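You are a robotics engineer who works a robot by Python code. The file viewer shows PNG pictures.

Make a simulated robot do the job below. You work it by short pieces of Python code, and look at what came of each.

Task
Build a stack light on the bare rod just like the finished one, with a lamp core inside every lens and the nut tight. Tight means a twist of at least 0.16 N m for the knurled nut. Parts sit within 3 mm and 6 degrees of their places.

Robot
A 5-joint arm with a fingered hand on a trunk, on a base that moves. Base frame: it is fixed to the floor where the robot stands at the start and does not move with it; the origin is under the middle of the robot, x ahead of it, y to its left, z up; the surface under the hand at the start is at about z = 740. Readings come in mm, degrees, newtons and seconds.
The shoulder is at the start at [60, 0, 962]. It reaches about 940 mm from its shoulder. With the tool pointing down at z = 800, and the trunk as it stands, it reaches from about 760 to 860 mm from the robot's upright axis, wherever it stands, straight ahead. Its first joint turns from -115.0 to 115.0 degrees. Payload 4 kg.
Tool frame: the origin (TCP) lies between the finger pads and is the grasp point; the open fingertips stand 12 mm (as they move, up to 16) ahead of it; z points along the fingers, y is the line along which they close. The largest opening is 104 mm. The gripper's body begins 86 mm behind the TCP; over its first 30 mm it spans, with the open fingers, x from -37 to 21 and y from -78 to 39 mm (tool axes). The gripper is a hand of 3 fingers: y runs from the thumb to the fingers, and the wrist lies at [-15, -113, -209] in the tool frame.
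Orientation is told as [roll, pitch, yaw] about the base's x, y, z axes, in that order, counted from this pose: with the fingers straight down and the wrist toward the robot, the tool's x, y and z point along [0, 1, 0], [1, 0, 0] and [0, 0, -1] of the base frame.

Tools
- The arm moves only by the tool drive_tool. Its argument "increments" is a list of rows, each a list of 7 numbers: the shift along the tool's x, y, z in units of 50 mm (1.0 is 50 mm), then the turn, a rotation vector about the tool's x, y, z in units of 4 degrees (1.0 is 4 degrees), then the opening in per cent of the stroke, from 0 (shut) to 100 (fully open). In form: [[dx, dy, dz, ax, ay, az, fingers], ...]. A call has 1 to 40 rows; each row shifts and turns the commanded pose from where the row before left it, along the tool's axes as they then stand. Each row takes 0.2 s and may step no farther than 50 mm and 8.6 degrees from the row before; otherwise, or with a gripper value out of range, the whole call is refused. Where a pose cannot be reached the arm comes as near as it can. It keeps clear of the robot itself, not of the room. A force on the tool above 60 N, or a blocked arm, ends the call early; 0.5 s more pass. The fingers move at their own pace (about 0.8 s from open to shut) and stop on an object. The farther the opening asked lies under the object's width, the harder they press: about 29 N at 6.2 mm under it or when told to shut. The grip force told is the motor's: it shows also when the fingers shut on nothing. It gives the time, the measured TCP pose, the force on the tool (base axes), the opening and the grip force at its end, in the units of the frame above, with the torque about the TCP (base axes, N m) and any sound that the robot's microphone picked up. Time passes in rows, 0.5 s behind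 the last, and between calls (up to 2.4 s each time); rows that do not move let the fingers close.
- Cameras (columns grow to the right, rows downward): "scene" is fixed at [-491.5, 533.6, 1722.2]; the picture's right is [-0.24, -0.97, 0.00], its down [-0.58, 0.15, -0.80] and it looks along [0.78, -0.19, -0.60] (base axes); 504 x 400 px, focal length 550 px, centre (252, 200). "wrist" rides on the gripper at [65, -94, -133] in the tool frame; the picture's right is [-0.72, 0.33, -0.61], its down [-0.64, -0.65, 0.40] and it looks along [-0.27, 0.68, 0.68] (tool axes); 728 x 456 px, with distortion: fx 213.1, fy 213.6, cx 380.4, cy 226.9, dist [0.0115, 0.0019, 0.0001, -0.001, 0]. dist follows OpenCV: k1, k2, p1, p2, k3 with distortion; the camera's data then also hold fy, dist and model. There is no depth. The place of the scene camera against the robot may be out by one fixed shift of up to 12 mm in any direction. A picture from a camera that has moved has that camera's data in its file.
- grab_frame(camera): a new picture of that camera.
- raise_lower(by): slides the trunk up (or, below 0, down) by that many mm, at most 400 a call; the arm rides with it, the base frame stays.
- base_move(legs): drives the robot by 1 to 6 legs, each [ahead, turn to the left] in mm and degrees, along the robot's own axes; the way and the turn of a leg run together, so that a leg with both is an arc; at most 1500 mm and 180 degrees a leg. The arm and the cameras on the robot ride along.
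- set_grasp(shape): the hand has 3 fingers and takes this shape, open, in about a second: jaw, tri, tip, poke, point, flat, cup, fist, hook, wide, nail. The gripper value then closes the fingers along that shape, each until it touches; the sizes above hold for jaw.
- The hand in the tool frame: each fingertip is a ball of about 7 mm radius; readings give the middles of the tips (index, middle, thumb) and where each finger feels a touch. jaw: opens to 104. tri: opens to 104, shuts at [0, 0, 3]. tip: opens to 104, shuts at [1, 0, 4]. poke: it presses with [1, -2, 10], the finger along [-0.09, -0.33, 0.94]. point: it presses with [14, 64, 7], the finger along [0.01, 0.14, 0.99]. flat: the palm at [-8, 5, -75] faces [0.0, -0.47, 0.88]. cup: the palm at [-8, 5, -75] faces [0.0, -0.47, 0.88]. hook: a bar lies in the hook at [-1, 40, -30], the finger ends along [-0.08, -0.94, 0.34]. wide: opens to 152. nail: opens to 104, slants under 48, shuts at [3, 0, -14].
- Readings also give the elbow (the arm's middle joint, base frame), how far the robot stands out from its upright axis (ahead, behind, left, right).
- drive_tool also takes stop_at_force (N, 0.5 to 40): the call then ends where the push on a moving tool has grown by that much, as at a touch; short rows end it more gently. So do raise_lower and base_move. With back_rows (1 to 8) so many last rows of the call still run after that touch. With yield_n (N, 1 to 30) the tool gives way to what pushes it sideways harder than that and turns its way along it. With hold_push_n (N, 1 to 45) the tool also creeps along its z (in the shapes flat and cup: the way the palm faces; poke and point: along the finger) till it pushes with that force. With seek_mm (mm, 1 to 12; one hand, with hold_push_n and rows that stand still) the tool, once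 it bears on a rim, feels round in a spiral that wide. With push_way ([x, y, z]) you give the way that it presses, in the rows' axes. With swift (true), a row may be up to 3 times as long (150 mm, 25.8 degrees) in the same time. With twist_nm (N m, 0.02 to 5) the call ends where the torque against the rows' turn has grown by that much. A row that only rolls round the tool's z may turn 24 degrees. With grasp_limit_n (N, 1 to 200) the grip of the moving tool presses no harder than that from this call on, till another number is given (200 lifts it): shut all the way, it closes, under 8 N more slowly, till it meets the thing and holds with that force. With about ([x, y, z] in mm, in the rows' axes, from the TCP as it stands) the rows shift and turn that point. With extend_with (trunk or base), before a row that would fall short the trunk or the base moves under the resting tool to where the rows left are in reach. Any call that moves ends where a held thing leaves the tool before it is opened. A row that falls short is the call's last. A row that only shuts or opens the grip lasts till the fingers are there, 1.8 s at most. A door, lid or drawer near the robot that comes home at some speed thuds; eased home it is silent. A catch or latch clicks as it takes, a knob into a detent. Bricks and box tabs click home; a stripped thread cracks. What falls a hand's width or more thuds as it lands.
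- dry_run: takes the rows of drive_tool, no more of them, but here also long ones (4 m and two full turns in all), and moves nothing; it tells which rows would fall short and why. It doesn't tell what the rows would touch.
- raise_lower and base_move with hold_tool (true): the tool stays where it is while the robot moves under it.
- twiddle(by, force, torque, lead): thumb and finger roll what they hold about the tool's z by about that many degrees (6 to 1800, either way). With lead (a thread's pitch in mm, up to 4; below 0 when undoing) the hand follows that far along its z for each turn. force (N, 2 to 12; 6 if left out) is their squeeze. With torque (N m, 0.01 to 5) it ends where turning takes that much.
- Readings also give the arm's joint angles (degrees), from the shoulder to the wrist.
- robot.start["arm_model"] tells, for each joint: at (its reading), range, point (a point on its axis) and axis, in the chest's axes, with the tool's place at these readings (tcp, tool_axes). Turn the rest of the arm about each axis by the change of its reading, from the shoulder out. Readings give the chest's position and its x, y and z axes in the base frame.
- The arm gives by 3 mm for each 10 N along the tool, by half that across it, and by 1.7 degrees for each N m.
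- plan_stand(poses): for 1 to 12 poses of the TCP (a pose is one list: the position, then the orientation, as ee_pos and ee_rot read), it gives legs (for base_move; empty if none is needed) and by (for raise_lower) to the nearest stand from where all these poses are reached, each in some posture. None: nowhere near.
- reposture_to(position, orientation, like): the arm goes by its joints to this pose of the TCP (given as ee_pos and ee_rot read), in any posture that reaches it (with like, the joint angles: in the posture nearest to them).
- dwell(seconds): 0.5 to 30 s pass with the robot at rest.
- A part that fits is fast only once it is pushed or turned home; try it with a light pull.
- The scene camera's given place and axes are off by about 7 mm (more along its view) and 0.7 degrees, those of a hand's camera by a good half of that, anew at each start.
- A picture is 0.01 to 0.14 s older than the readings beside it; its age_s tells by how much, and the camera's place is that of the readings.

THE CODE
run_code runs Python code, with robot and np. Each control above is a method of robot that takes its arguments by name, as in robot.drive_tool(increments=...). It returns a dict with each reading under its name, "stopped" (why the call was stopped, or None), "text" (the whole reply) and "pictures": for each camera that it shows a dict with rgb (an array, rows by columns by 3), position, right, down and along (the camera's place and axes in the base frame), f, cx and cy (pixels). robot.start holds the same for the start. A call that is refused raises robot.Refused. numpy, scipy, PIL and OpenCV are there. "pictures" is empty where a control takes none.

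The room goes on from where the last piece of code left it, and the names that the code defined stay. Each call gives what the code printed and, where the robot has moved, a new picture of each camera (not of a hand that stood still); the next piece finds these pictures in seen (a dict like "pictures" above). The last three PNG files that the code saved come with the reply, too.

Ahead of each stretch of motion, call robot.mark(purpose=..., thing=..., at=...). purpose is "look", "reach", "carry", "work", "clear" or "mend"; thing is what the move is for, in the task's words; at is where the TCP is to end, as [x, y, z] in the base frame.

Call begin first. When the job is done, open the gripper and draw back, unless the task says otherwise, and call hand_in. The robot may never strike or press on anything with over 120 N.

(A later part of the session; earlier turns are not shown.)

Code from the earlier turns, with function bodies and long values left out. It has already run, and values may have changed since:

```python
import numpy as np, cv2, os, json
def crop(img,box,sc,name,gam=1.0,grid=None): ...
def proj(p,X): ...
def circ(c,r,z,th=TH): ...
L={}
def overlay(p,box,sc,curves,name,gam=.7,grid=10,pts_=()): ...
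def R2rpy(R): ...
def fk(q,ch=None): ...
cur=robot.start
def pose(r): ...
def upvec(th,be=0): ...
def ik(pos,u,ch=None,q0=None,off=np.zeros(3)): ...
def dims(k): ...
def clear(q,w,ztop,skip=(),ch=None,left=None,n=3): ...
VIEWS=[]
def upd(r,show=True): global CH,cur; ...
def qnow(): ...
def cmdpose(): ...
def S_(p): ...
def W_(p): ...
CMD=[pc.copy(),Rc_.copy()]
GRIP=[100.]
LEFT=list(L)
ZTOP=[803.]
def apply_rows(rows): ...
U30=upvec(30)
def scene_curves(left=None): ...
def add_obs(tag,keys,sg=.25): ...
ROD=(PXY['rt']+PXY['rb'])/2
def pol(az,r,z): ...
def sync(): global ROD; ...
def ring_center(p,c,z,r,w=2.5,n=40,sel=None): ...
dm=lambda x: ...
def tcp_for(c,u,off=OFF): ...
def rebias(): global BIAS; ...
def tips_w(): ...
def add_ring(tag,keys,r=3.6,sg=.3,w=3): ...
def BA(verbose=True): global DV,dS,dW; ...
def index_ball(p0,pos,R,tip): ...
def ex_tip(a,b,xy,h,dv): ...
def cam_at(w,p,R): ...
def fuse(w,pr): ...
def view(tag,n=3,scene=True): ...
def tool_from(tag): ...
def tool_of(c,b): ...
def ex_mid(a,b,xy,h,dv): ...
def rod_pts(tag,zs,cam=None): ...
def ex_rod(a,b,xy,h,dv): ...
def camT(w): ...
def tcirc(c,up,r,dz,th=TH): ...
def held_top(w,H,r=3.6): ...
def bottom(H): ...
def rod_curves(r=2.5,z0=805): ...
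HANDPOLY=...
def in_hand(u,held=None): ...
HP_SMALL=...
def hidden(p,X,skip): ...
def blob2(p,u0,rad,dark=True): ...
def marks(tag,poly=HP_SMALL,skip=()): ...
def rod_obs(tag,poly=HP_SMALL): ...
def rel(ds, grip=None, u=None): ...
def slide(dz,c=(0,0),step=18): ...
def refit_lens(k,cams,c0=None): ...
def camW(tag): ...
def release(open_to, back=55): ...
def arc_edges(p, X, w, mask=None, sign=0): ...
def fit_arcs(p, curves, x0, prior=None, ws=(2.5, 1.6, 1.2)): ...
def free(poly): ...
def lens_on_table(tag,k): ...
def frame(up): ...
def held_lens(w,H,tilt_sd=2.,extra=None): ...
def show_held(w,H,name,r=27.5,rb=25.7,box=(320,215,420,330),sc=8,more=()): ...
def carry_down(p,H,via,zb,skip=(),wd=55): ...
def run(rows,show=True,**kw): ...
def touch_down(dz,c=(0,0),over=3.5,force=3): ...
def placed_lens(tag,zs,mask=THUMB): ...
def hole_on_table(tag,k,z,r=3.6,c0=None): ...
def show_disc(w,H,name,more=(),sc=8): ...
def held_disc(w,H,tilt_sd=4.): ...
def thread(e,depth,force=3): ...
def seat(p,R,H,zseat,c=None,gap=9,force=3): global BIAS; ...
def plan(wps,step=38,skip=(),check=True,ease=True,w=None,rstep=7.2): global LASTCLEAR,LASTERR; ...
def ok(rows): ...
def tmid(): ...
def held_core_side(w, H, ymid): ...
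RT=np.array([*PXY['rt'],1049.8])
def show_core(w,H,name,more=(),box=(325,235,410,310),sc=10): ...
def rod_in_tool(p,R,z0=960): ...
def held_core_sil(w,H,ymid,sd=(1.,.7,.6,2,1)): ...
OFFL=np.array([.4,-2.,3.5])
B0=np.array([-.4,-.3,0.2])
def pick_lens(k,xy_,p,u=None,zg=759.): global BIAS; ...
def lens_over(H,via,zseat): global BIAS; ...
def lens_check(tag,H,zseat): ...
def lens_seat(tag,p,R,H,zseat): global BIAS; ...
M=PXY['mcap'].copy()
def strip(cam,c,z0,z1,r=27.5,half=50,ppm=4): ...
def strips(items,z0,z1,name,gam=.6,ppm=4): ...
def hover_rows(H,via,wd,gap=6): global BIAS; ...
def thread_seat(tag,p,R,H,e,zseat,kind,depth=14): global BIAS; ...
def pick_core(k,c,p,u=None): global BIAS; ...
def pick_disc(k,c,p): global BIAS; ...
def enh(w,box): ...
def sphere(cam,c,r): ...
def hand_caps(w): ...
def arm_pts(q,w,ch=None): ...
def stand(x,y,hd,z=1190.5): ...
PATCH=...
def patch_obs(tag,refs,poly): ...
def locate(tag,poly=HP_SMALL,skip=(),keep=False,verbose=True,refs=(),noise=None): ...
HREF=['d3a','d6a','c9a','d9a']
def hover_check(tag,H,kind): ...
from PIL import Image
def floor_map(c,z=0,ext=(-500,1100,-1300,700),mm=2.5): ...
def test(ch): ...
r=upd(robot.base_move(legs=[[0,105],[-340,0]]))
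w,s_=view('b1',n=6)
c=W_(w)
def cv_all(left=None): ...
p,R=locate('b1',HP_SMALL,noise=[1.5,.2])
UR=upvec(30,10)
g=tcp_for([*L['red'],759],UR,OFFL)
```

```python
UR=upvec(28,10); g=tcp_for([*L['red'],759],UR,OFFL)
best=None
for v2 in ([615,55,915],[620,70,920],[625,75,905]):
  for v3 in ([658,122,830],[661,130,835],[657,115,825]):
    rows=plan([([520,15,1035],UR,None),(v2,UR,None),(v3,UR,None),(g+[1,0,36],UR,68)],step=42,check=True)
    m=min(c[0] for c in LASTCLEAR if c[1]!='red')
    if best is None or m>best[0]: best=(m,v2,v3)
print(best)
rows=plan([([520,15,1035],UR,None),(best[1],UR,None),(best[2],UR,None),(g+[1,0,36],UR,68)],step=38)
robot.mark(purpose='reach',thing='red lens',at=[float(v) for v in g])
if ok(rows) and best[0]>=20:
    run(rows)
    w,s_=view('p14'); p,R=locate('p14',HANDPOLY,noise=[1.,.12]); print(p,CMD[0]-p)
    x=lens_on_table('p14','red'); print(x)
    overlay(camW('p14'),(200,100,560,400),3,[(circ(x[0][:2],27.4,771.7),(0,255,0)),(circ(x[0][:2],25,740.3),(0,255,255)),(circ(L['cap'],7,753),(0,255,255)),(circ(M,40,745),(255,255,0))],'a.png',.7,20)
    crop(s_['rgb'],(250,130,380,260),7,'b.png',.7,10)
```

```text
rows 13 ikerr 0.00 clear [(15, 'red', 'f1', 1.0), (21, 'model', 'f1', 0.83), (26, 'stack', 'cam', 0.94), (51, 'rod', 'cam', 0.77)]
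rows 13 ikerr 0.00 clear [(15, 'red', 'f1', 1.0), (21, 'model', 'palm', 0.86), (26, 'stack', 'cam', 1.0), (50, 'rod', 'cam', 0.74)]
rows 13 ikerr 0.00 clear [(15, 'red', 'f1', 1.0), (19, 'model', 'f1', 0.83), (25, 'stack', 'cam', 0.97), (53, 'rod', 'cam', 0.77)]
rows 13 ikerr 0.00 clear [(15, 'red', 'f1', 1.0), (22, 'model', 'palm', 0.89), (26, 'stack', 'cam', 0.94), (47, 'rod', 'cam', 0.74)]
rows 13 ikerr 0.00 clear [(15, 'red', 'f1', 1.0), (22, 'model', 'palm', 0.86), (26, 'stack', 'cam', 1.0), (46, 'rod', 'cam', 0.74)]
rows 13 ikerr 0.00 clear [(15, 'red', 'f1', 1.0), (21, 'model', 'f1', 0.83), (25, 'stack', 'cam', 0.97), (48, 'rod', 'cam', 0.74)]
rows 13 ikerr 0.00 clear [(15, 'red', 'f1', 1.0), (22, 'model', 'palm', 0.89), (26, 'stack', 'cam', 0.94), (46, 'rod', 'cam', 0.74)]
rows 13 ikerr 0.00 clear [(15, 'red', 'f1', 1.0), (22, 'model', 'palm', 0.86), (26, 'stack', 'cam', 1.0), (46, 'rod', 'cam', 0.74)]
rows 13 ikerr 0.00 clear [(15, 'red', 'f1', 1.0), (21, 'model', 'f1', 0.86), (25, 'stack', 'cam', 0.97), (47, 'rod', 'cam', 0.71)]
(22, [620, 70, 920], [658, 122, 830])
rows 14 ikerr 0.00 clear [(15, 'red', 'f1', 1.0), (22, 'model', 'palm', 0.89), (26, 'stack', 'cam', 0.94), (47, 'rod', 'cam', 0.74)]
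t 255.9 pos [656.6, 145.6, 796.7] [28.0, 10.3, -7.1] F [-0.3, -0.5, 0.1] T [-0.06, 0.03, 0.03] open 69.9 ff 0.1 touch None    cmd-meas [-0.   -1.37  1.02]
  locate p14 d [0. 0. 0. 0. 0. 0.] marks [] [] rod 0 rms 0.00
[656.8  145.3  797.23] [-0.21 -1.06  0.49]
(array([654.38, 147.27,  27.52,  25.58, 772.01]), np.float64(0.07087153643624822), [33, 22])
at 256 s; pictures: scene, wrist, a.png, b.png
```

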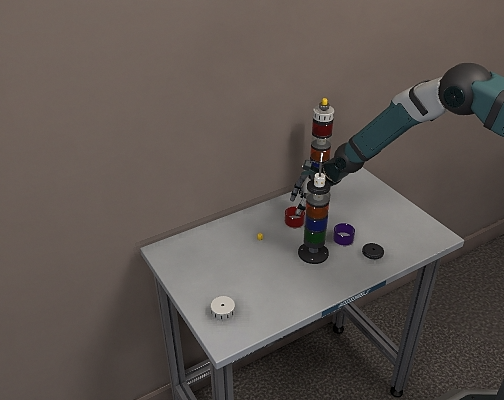

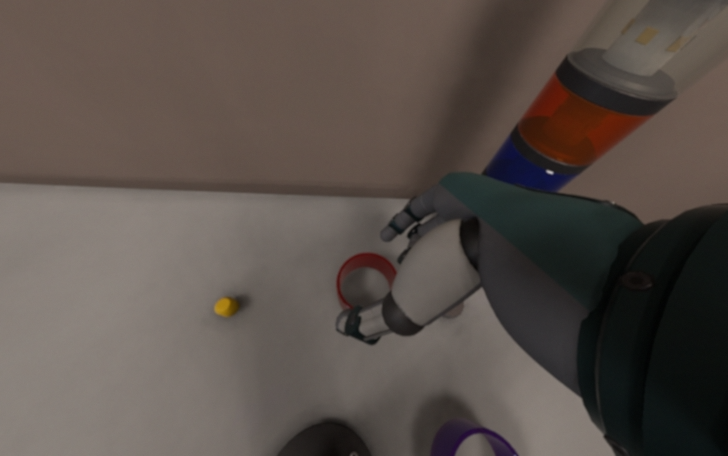

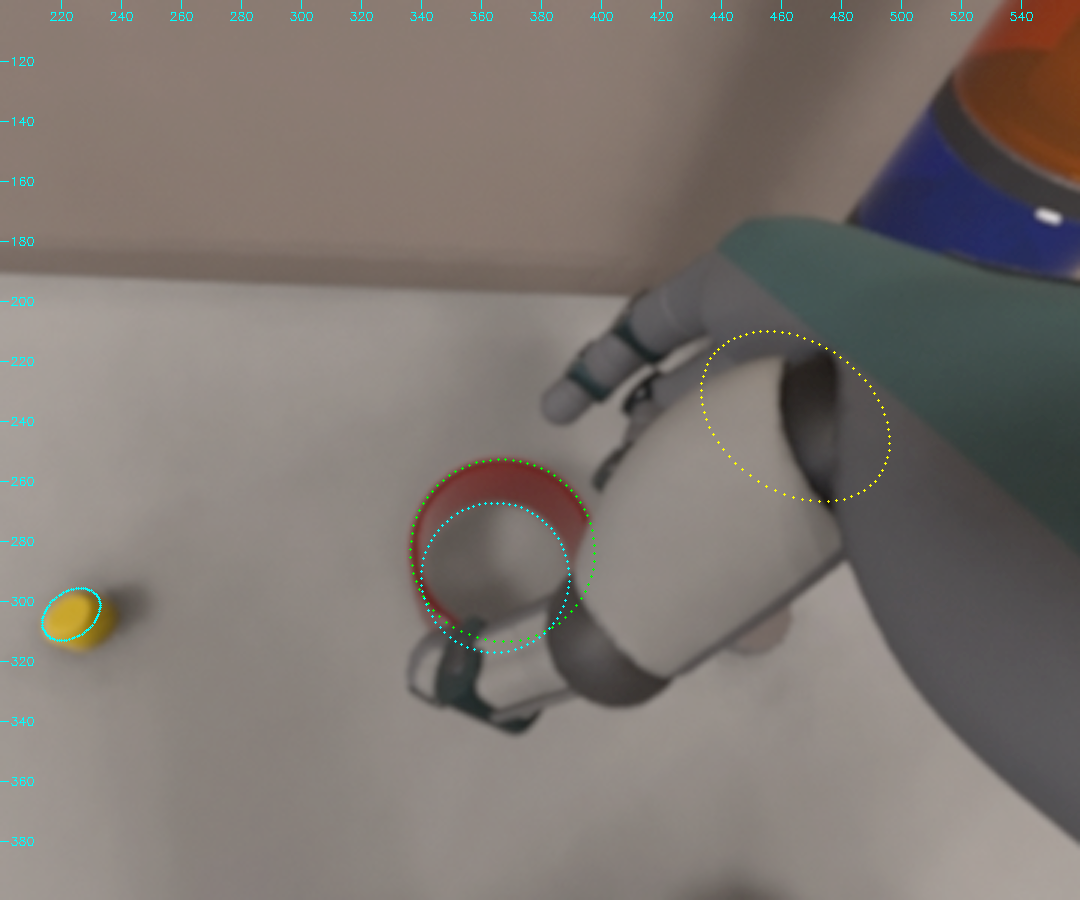

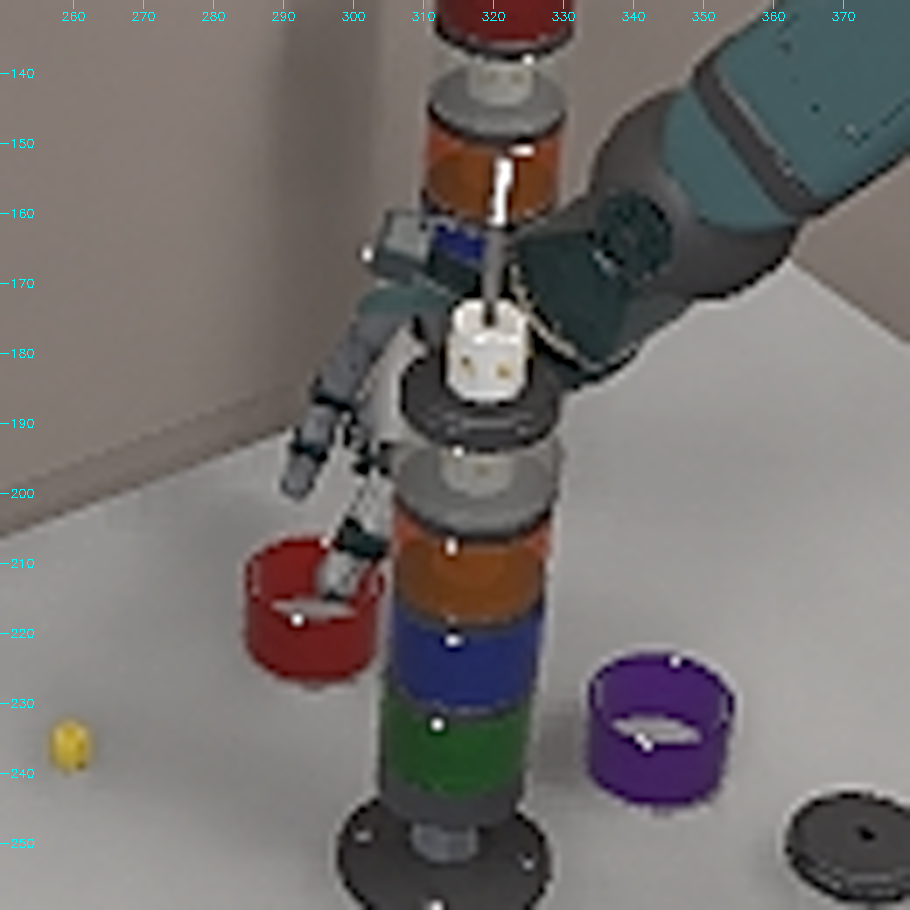

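```python
B0=np.array([-.1,-1.,.4])
w,p,R,H=pick_lens('red',x[0][:2],p,UR,758.5)
print(cur['force'],cur['touch'],p,R@H['up'])
show_held(w,H,'a.png')
```

```text
rows 6 ikerr 0.00 clear [(26, 'stack', 'cam', 0.0), (33, 'model', 'palm', 0.0), (42, 'nut', 'f2', 1.0), (50, 'rod', 'cam', 0.0)]
t 259.0 pos [657.6, 144.3, 762.9] [27.9, 9.9, -6.9] F [0.5, -0.2, 1.0] T [0.03, 0.03, 0.01] open 50.0 ff 11.8 touch [[-0.3, 27.7, 5.1], None, [1.7, -28.9, 3.3]]    cmd-meas [-1.16 -0.34 -1.44]
  locate g_red d [0. 0. 0. 0. 0. 0.] marks [] [] rod 0 rms 0.00
  held lens [-0.95  0.18  0.1  -0.19  0.75] e 0.07 [22, 23]
  in hand [ 7.34 -2.31 -5.75] touch mid [ 0.7 -0.6  4.2]
[0.5, -0.2, 1.0] [[-0.3, 27.7, 5.1], None, [1.7, -28.9, 3.3]] [657.68 144.03 763.02] [-0.  0.  1.]
at 259 s; pictures: scene, wrist, a.png
```

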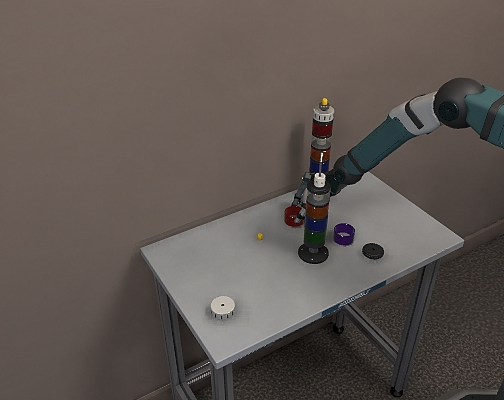

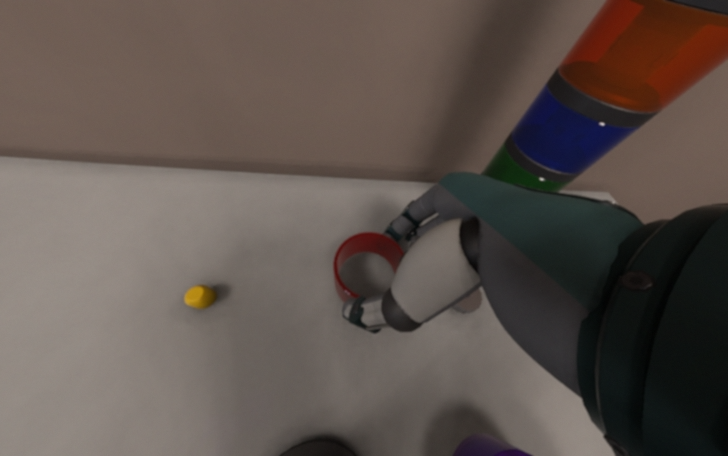

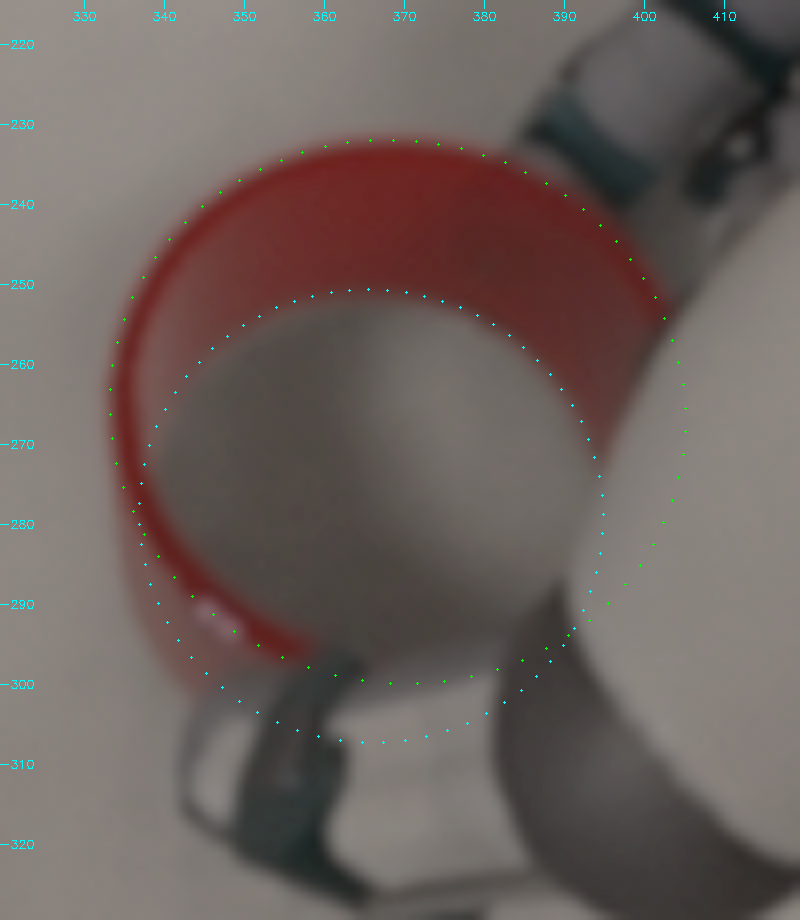

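```python
zs=959.3; H5=H
via=lambda top:[(p+[1,-1,60],H['up'],None),([655,140,930],H['up'],None),([625,137,1050],H['up'],None),([560,136,top[2]+6],H['up'],None)]
BIAS=B0+[-.3,0,-.3]
top=tcp_for([*ROD,RT[2]+14],H['up'],bottom(H)); lo=tcp_for([*ROD,zs+12],H['up'],bottom(H))
rows=plan(via(top)+[(top,H['up'],None)],w=55)
sv=[CMD[0].copy(),CMD[1].copy()]; apply_rows(rows); rows2=slide(lo[2]-top[2],step=24); CMD[0],CMD[1]=sv
print(top,lo)
for z in (1040,1010,lo[2],lo[2]-12):
    for wd in (55,70): print(z,wd,clear(ik([*lo[:2],z],H['up'])[0],wd,963,(),None,LEFT,3))
# path of the lens itself
sv=[CMD[0].copy(),CMD[1].copy()]
for r_ in rows+rows2:
    apply_rows([r_]); b=CMD[0]-BIAS+CMD[1]@bottom(H); print(b.round(0),round(np.linalg.norm(b[:2]-ROD)),end=' | ')
CMD[0],CMD[1]=sv; print(ok(rows+rows2),len(rows+rows2))
```

```text
rows 14 ikerr 0.00 clear [(26, 'stack', 'cam', 0.0), (30, 'model', 'palm', 0.15), (33, 'rod', 'f1', 1.0), (42, 'nut', 'f2', 0.0)]
[ 514.97  134.18 1086.41] [514.97 134.18 993.91]
1040 55 [(23, 'rod', 'th'), (61, 'stack', 'f1'), (165, 'model', 'palm')]
1040 70 [(27, 'rod', 'f2'), (61, 'stack', 'f1'), (161, 'model', 'f1')]
1010 55 [(16, 'rod', 'th'), (31, 'stack', 'f1'), (160, 'model', 'palm')]
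1010 70 [(20, 'rod', 'th'), (32, 'stack', 'f1'), (160, 'model', 'palm')]
993.9141916950705 55 [(15, 'stack', 'f1'), (16, 'rod', 'th'), (159, 'model', 'palm')]
993.9141916950705 70 [(18, 'stack', 'f1'), (19, 'rod', 'th'), (159, 'model', 'palm')]
981.9141916950705 55 [(5, 'stack', 'f1'), (16, 'rod', 'th'), (159, 'model', 'palm')]
981.9141916950705 70 [(9, 'stack', 'f1'), (19, 'rod', 'th'), (159, 'model', 'palm')]
[657. 149. 749.] 143 | [658. 148. 774.] 144 | [658. 147. 809.] 144 | [658. 146. 843.] 144 | [656. 145. 878.] 142 | [654. 144. 913.] 140 | [650. 143. 948.] 136 | [642. 142. 982.] 128 | [ 631.  141. 1015.] 117 | [ 611.  141. 1044.] 97 | [ 583.  140. 1064.] 68 | [ 549.  140. 1070.] 34 | [ 524.  138. 1067.] 10 | [ 514.  138. 1064.] 0 | [ 514.  138. 1056.] 0 | [ 514.  138. 1040.] 0 | [ 514.  138. 1018.] 0 | [514. 138. 996.] 0 | [514. 138. 979.] 0 | [514. 138. 971.] 0 | True 20
at 259 s; pictures: scene, wrist
```

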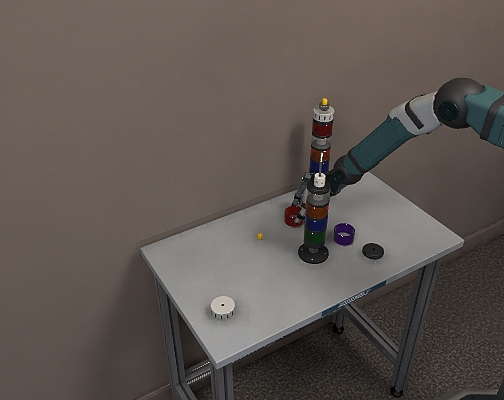

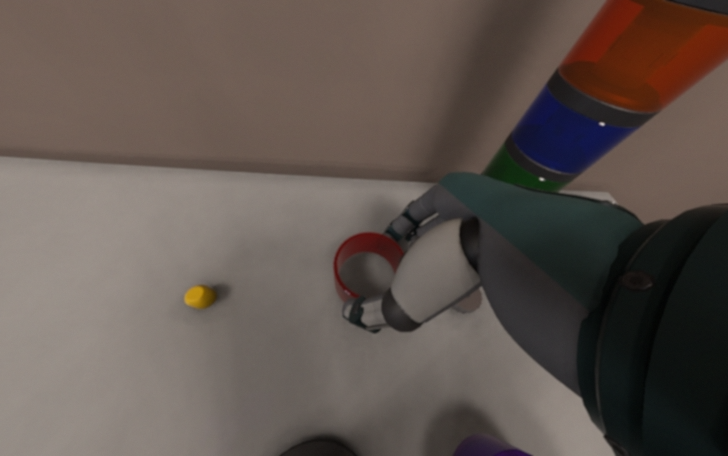

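```python
robot.mark(purpose='carry',thing='red lens',at=[float(v) for v in lo-[0,0,12]])
run(rows+rows2)
p,R,H2=lens_check('l13',H,zs)
```

```text
t 263.4 pos [515.3, 133.9, 991.6] [27.9, 9.9, -0.4] F [-0.1, -0.5, -0.5] T [0.0, 0.03, 0.02] open 48.7 ff 11.8 touch [[-0.3, 28.5, 4.9], None, [1.1, -29.4, 2.7]]    cmd-meas [-0.74 -0.73  2.41]
  locate l13 d [-0.27  0.04  0.33 -0.   -0.01 -0.06] marks ['d3', 'buz'] [] rod 0 rms 0.59
  held lens [-0.09  0.19 -0.03 -1.03  0.59] e 0.06 [23, 17]
  bottom-seat [ 0.4  -0.13  9.67] axis [0.01 0.02 1.  ] cmd-true [-0.77 -1.12  2.4 ]
at 263 s; pictures: scene, wrist, a.png, b.png
```

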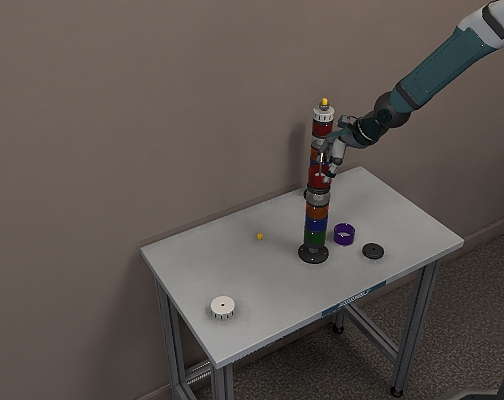

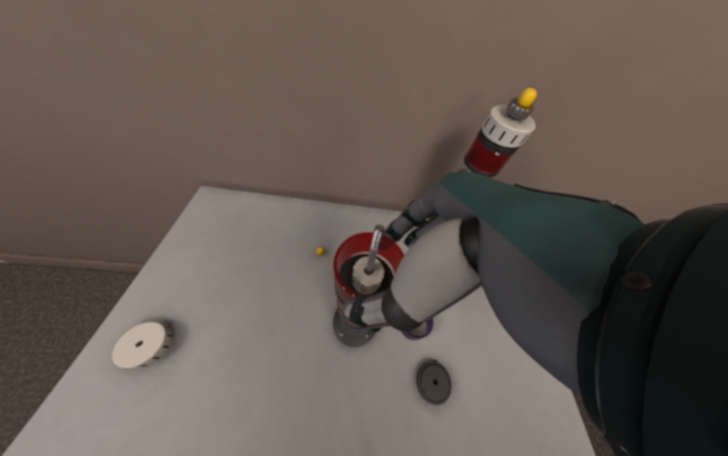

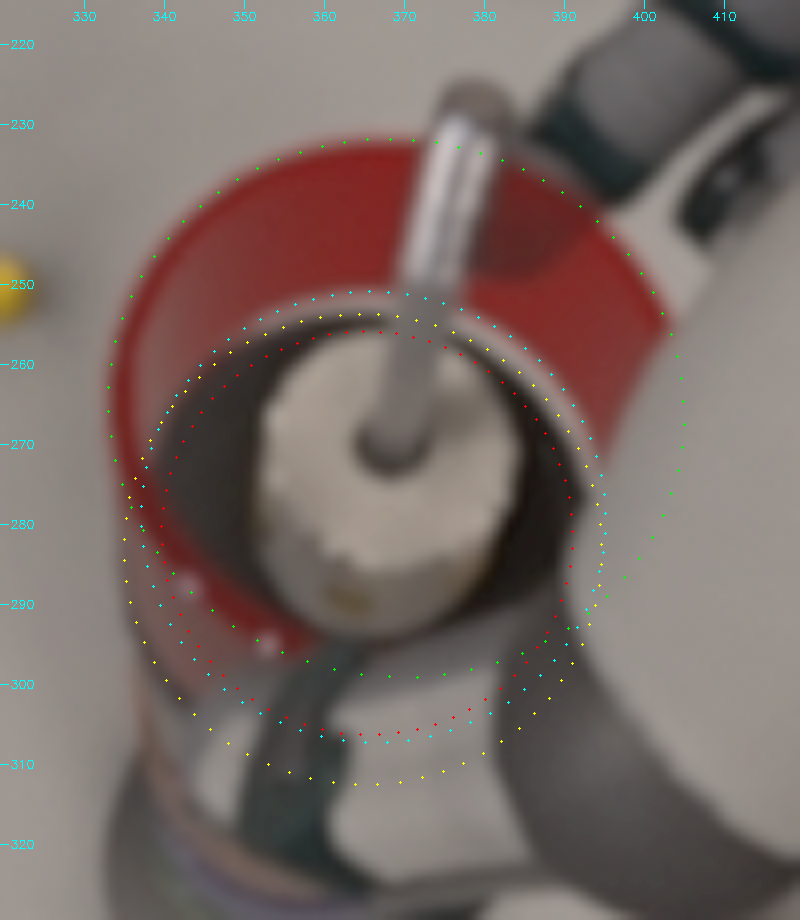

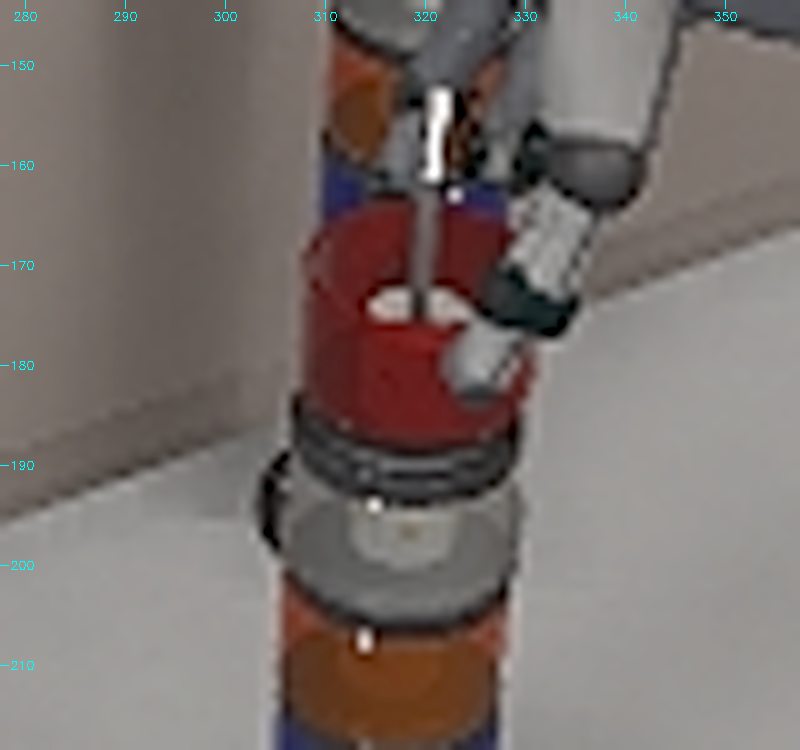

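```python
H=H2; BIAS=CMD[0]-p; b=p+R@bottom(H)
r=touch_down(b[2]-zs,(ROD-b[:2])+.5*(np.array([-.5,-1.])-BIAS[:2]),over=6)
w,s_=view('l14'); p,R=locate('l14',HANDPOLY); H3=held_lens(w,H); b=p+R@bottom(H3); print('seated at',b-[*ROD,zs],R@H3['up'],cur['force'])
u=proj(S_(s_),[*ROD,zs])[0].astype(int); crop(s_['rgb'],(u[0]-40,u[1]-40,u[0]+40,u[1]+35),10,'b.png',.7,10)
```

```text
t 265.6 pos [514.1, 132.8, 981.1] [28.0, 9.7, -0.4] F [0.2, 0.8, 1.1] T [0.04, -0.03, -0.01] open 48.7 ff 12.1 touch [[0.0, 27.7, 4.5], None, [1.9, -28.7, 3.1]] | STOP: stopped in row 8: the force on the tool changed by as much as was aske  cmd-meas [ 0.69  0.19 -0.3 ]
  locate l14 d [ 0.07 -0.13  0.13 -0.01 -0.04 -0.04] marks ['d3', 'buz'] [] rod 0 rms 0.37
  held lens [-0.47  0.51 -0.02 -0.14  0.88] e 0.08 [22, 16]
seated at [ 0.26 -1.39 -1.31] [0.02 0.02 1.  ] [0.2, 0.8, 1.1]
at 266 s; pictures: scene, wrist, b.png
```

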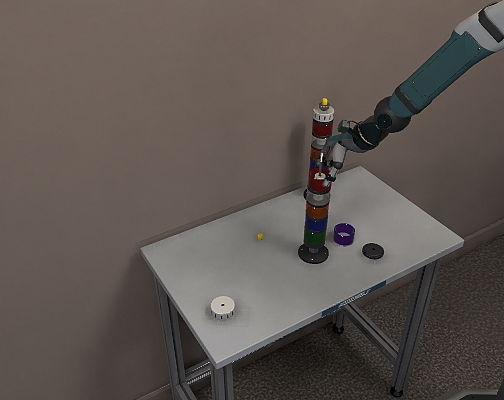

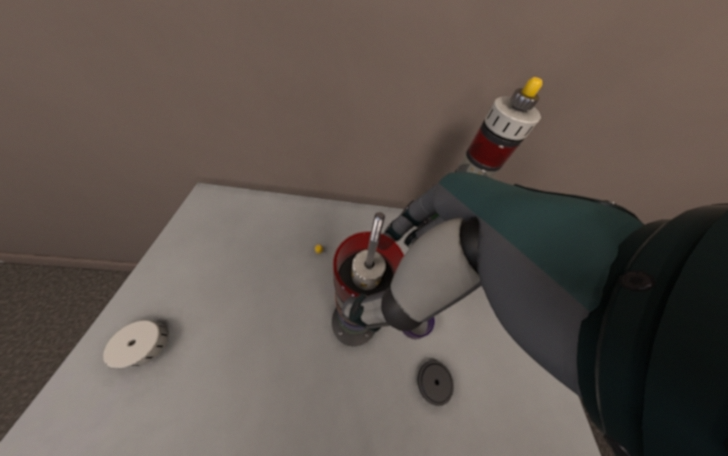

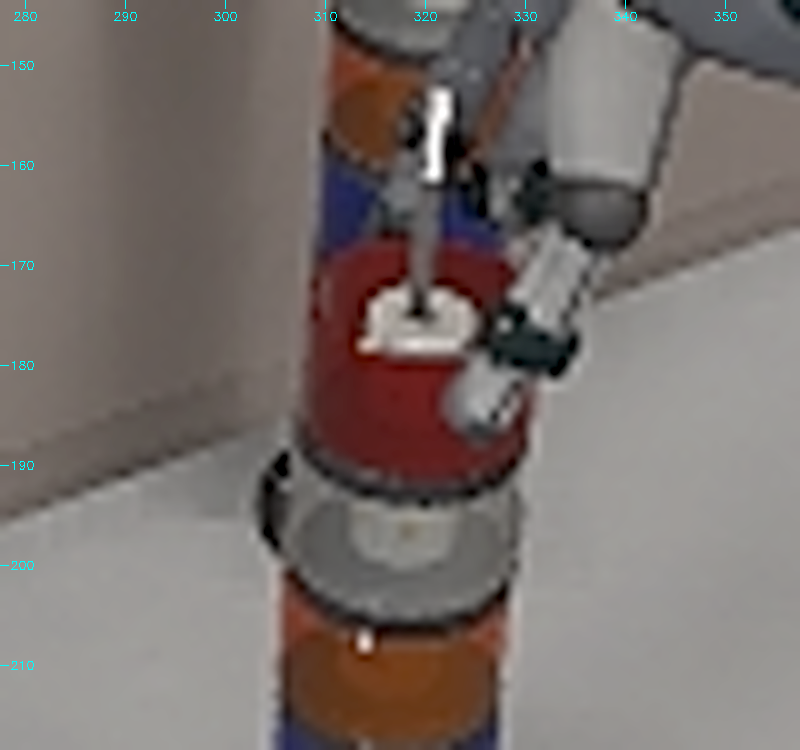

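```python
BIAS=CMD[0]-p
robot.mark(purpose='clear',thing='red lens',at=[float(v) for v in p-R[:,2]*45])
run(release(68))
ZTOP[0]=990
g=tcp_for([*L['d3'],749.4],U30,OFFL)
a=p-R[:,2]*30+[0,-6,0]; BIAS=B0.copy()
rows=plan([(a,H['up'],68),([510,70,1015],H['up'],68),([497,15,940],U30,68),([484,-12,830],U30,68),(g+[0,0,28],U30,68)],step=44)
print(LASTCLEAR)
robot.mark(purpose='reach',thing='disc',at=[float(v) for v in g])
if ok(rows) and LASTCLEAR[0][0]>=3 :
    run(rows)
    w,s_=view('p15'); p,R=locate('p15',HANDPOLY,skip=('d3',)); c=hole_on_table('p15','d3',754.6); print(p,CMD[0]-p)
    overlay(camW('p15'),(200,100,560,400),3,[(circ(c,23.3,754.6),(0,255,0)),(circ(c,3.6,754.6),(0,255,255))],'a.png',.7,20)
    u=proj(S_(s_),[*ROD,zs])[0].astype(int); crop(s_['rgb'],(u[0]-40,u[1]-40,u[0]+40,u[1]+35),10,'b.png',.7,10)
```

```text
t 266.7 pos [513.5, 133.8, 981.0] [27.9, 9.8, -0.4] F [0.2, 0.2, -0.6] T [-0.01, 0.02, 0.02] open 75.5 ff 0.0 touch None   ['mean force: [0.36, 0.29, 0.45]'] cmd-meas [ 1.29 -0.81 -0.2 ]
rows 10 ikerr 0.00 clear [(6, 'stack', 'th', 0.0), (19, 'rod', 'th', 0.0), (20, 'd3', 'th', 1.0), (31, 'purple', 'f1', 1.0)]
[(6, 'stack', 'th', 0.0), (19, 'rod', 'th', 0.0), (20, 'd3', 'th', 1.0), (31, 'purple', 'f1', 1.0), (113, 'flange', 'f1', 1.0), (149, 'model', 'f1', 0.11)]
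t 269.1 pos [479.2, -15.6, 779.6] [30.0, -0.1, -7.1] F [0.0, -0.3, -0.2] T [0.01, 0.01, 0.0] open 75.5 ff 0.1 touch None    cmd-meas [ 0.87 -1.15  1.03]
  locate p15 d [-0.63 -0.22 -0.3  -0.01  0.04 -0.01] marks ['s1', 's2'] [] rod 0 rms 0.67
  hole d3 [478.35 -13.48   3.37] moved [-0.1  -0.06] e 0.06
[479.02 -14.75 779.71] [ 1.05 -2.    0.92]
at 269 s; pictures: scene, wrist, a.png, b.png
```

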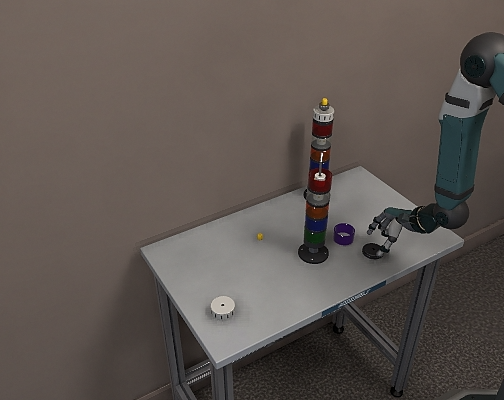

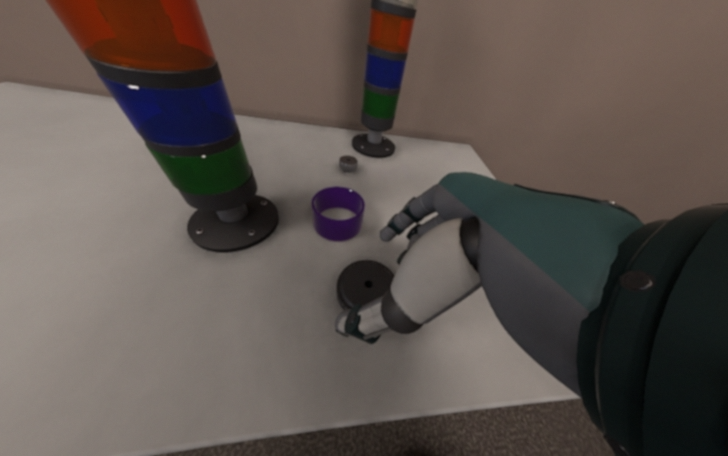

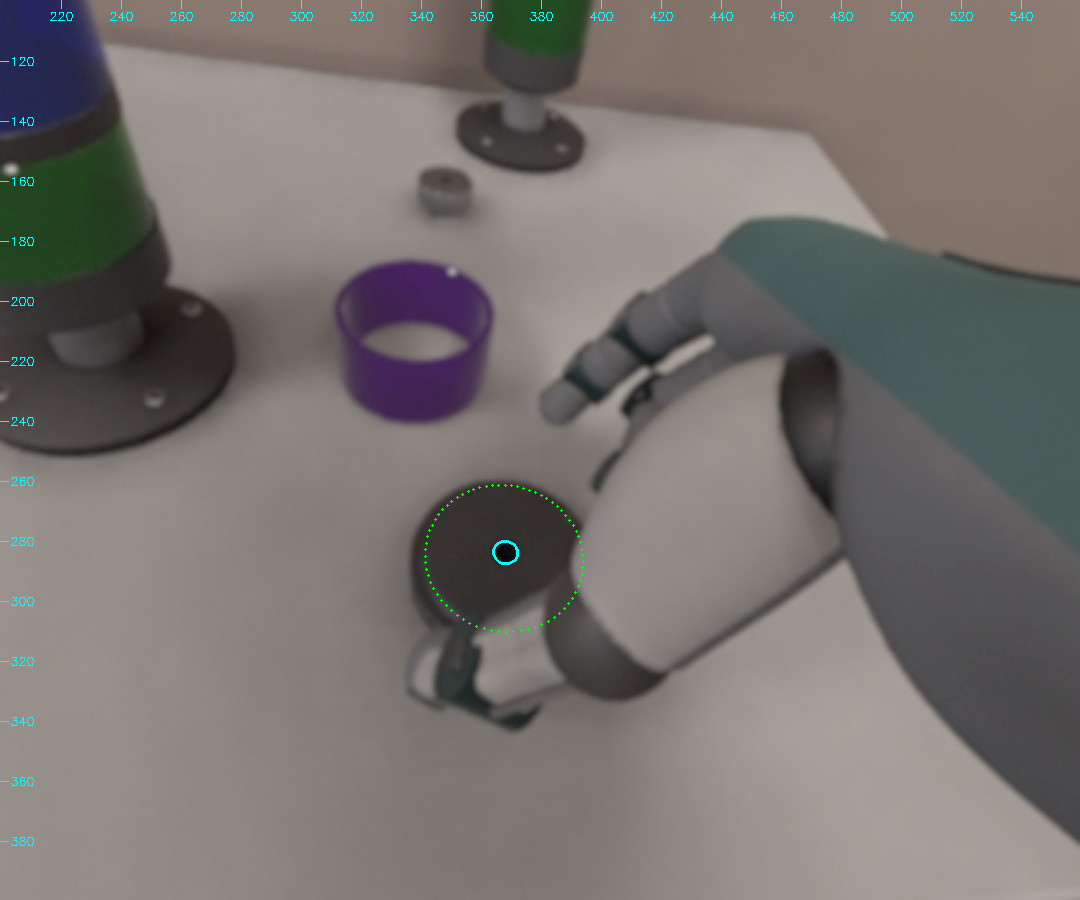

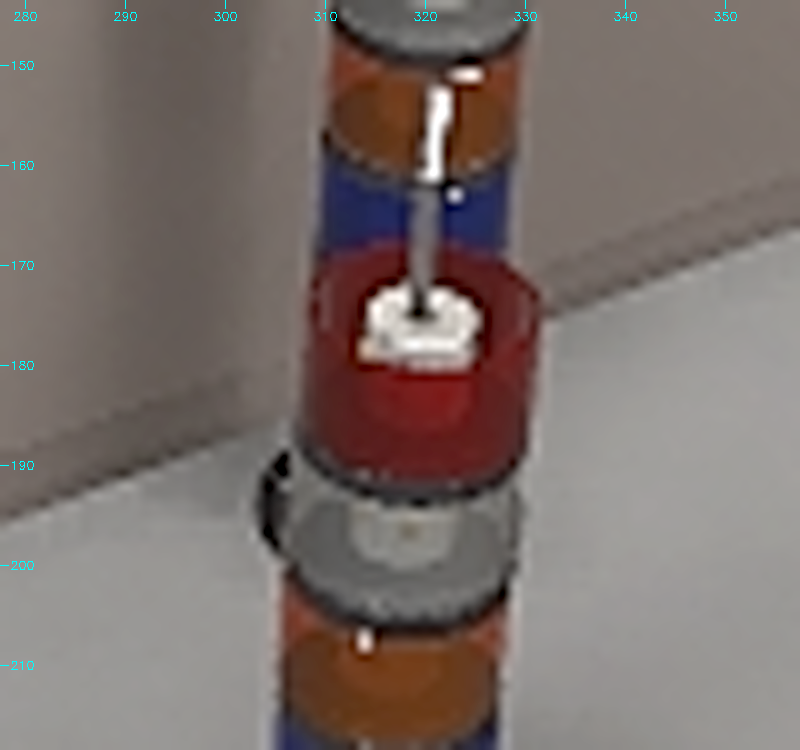

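```python
w,p,R,H=pick_disc('d3',c,p)
show_disc(w,H,'a.png'); print(cur['touch'],cur['force'])
```

```text
t 271.8 pos [478.6, -15.6, 752.2] [30.0, -0.1, -7.2] F [0.3, -0.2, -0.1] T [-0.01, 0.02, 0.03] open 75.5 ff 0.1 touch None | STOP: stopped in row 11: the force on the tool changed by as much as was ask  cmd-meas [ 1.89 -1.49  0.13]
t 274.3 pos [478.6, -15.6, 752.3] [30.0, 0.0, -7.2] F [-0.4, -0.2, 1.0] T [-0.03, 0.04, 0.04] open 48.1 ff 13.9 touch [[-0.9, 26.7, 3.5], None, [0.8, -26.4, 4.1]]   ['mean force: [-0.27, 0.06, 0.75]'] cmd-meas [ 1.89 -1.49  0.03]
  locate g_d3 d [-0.47  0.07 -0.27  0.    0.03  0.  ] marks ['s1', 's2'] [] rod 0 rms 0.47
  hole d3 [478.4  -14.23   3.45] moved [-0.05 -0.81] e 0.05
  in hand [ 2.66 -0.18 -0.59] [478.33 -16.24 752.75]
[[-0.9, 26.7, 3.5], None, [0.8, -26.4, 4.1]] [-0.4, -0.2, 1.0]
at 274 s; pictures: scene, wrist, a.png
```

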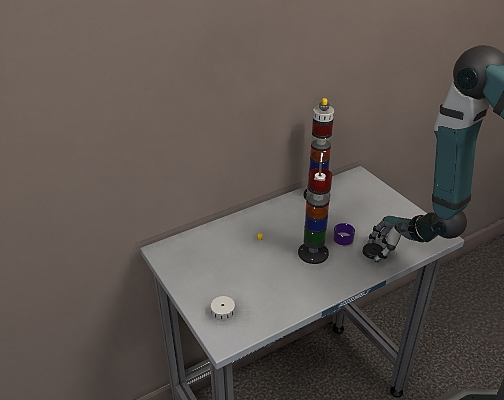

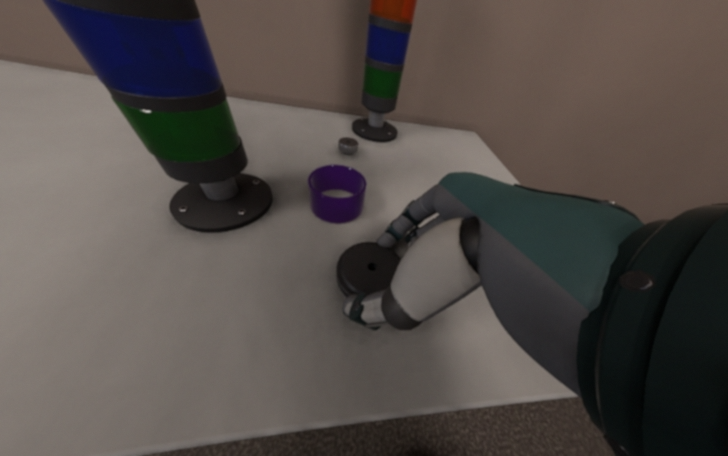

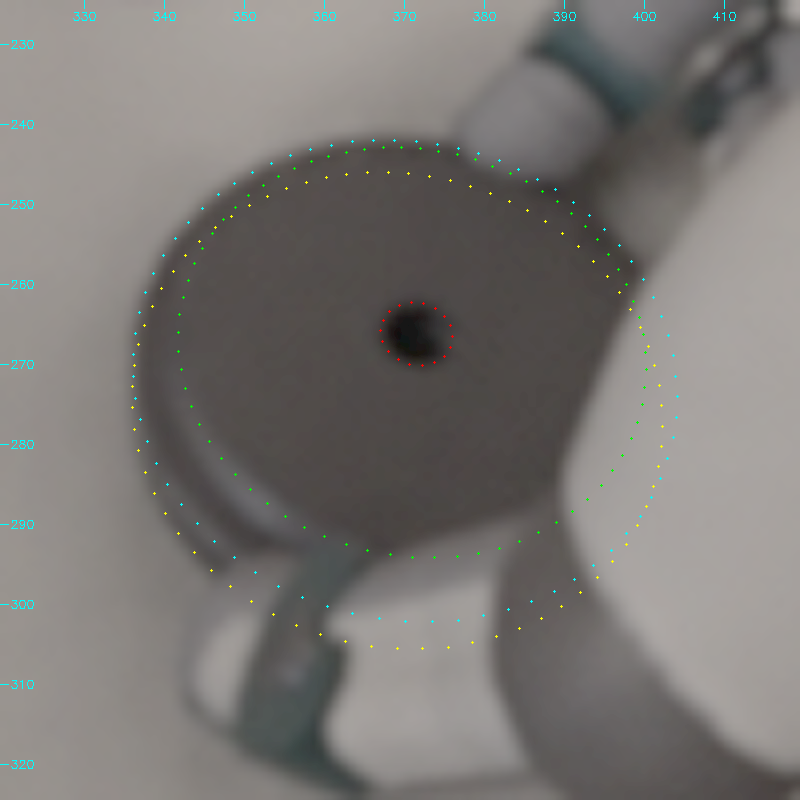

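```python
def hover_rows2(H,via,wd,gap=6,bias=None):
    global BIAS
    BIAS=np.array([0.,-1.,.4]) if bias is None else np.array(bias,float)
    g=tcp_for(RT+[0,0,gap],H['up'],bottom(H))
    rows=plan(via(g)+[(g+[0,0,9],H['up'],None)],w=wd)
    sv=[CMD[0].copy(),CMD[1].copy()]; apply_rows(rows); rows2=rel([[0,0,-4],[0,0,-7],[0,0,-9]]); CMD[0],CMD[1]=sv
    return rows+rows2,g
def part_path(rows,H):
    sv=[CMD[0].copy(),CMD[1].copy()]; g_=GRIP[0]
    for r_ in rows:
        apply_rows([r_]); b=CMD[0]-BIAS+CMD[1]@bottom(H); print(b.round(0),round(np.linalg.norm(b[:2]-ROD)),end=' | ')
    CMD[0],CMD[1]=sv; GRIP[0]=g_; print()
rows,g=hover_rows2(H,lambda g:[(p+[0,1,45],H['up'],None),([488,15,930],H['up'],None),([499,60,1055],H['up'],None),([509,108,g[2]+14],H['up'],None)],55)
part_path(rows,H)
robot.mark(purpose='carry',thing='disc',at=[float(v) for v in g-[0,0,RT[2]+6-987]])
if ok(rows) and LASTCLEAR[0][0]>8:
    run(rows)
    w,s_=view('d15a',n=5); p,R=locate('d15a',HANDPOLY)
    t_,r_,e_=held_top(w,H); print('hole shift in hand',t_-H['top'],r_,tmid()); H=dict(H,top=t_)
    e=p+R@bottom(H)-RT; print('bottom-tip',e,'cmd-true',CMD[0]-p)
    show_disc(w,H,'a.png',rod_in_tool(p,R))
    overlay(S_(s_),(300,125,350,175),14,[(tcirc(p+R@H['top'],R@H['up'],23.3,0),(0,255,0)),(tcirc(p+R@H['top'],R@H['up'],3.6,0),(255,0,0)),(np.array([[*ROD,z] for z in np.arange(990,1050,3.)]),(0,255,255))],'b.png',.8,10)
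    Image.fromarray(w['rgb']).resize((1456,912),Image.LANCZOS).save('c.png')
print(PATCH,HREF)
```

```text
rows 13 ikerr 0.00 clear [(32, 'rod', 'th', 1.0), (34, 'purple', 'f1', 0.0), (68, 'stack', 'f1', 0.66), (109, 'flange', 'f1', 0.0)]
[480. -14. 750.] 156 | [479. -13. 776.] 156 | [479. -11. 812.] 153 | [482.  -3. 848.] 145 | [485.   7. 883.] 134 | [488.  17. 918.] 124 | [491.  27. 953.] 114 | [493.  36. 989.] 104 | [ 496.   50. 1023.] 90 | [ 501.   71. 1051.] 68 | [ 507.  103. 1069.] 36 | [ 512.  128. 1068.] 11 | [ 514.  138. 1065.] 0 | [ 514.  138. 1061.] 0 | [ 514.  138. 1058.] 0 | [ 514.  138. 1056.] 0 | 
t 277.9 pos [515.0, 135.9, 1069.3] [30.2, -0.1, 4.7] F [-0.2, 0.0, 1.1] T [-0.01, 0.0, 0.01] open 47.9 ff 14.2 touch [[-0.6, 28.1, 5.1], None, [0.3, -27.2, 2.9]]    cmd-meas [-0.26 -0.99 -0.34]
  locate d15a d [-0.13  0.15  0.1   0.01 -0.   -0.01] marks ['buz', 's2'] [] rod 0 rms 0.77
hole shift in hand [-0.25  0.29 -0.14] 3.3438845525327565 [-0.15  0.45  4.  ]
bottom-tip [ 0.41 -0.32  6.07] cmd-true [-0.06 -0.91  0.33]
{'cap': array([606.9, 259.1, 748. ]), 'mcap': array([ 751.91,   47.05, 1052.  ]), 'c1': array([638.5, 577. , 740. ]), 'c4': array([ 468.5, -276. ,  740. ]), 'purple': array([550.81,  24.53, 757.  ])} ['d3a', 'd6a', 'c9a', 'd9a']
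at 278 s; pictures: scene, wrist, a.png, b.png, c.png
```

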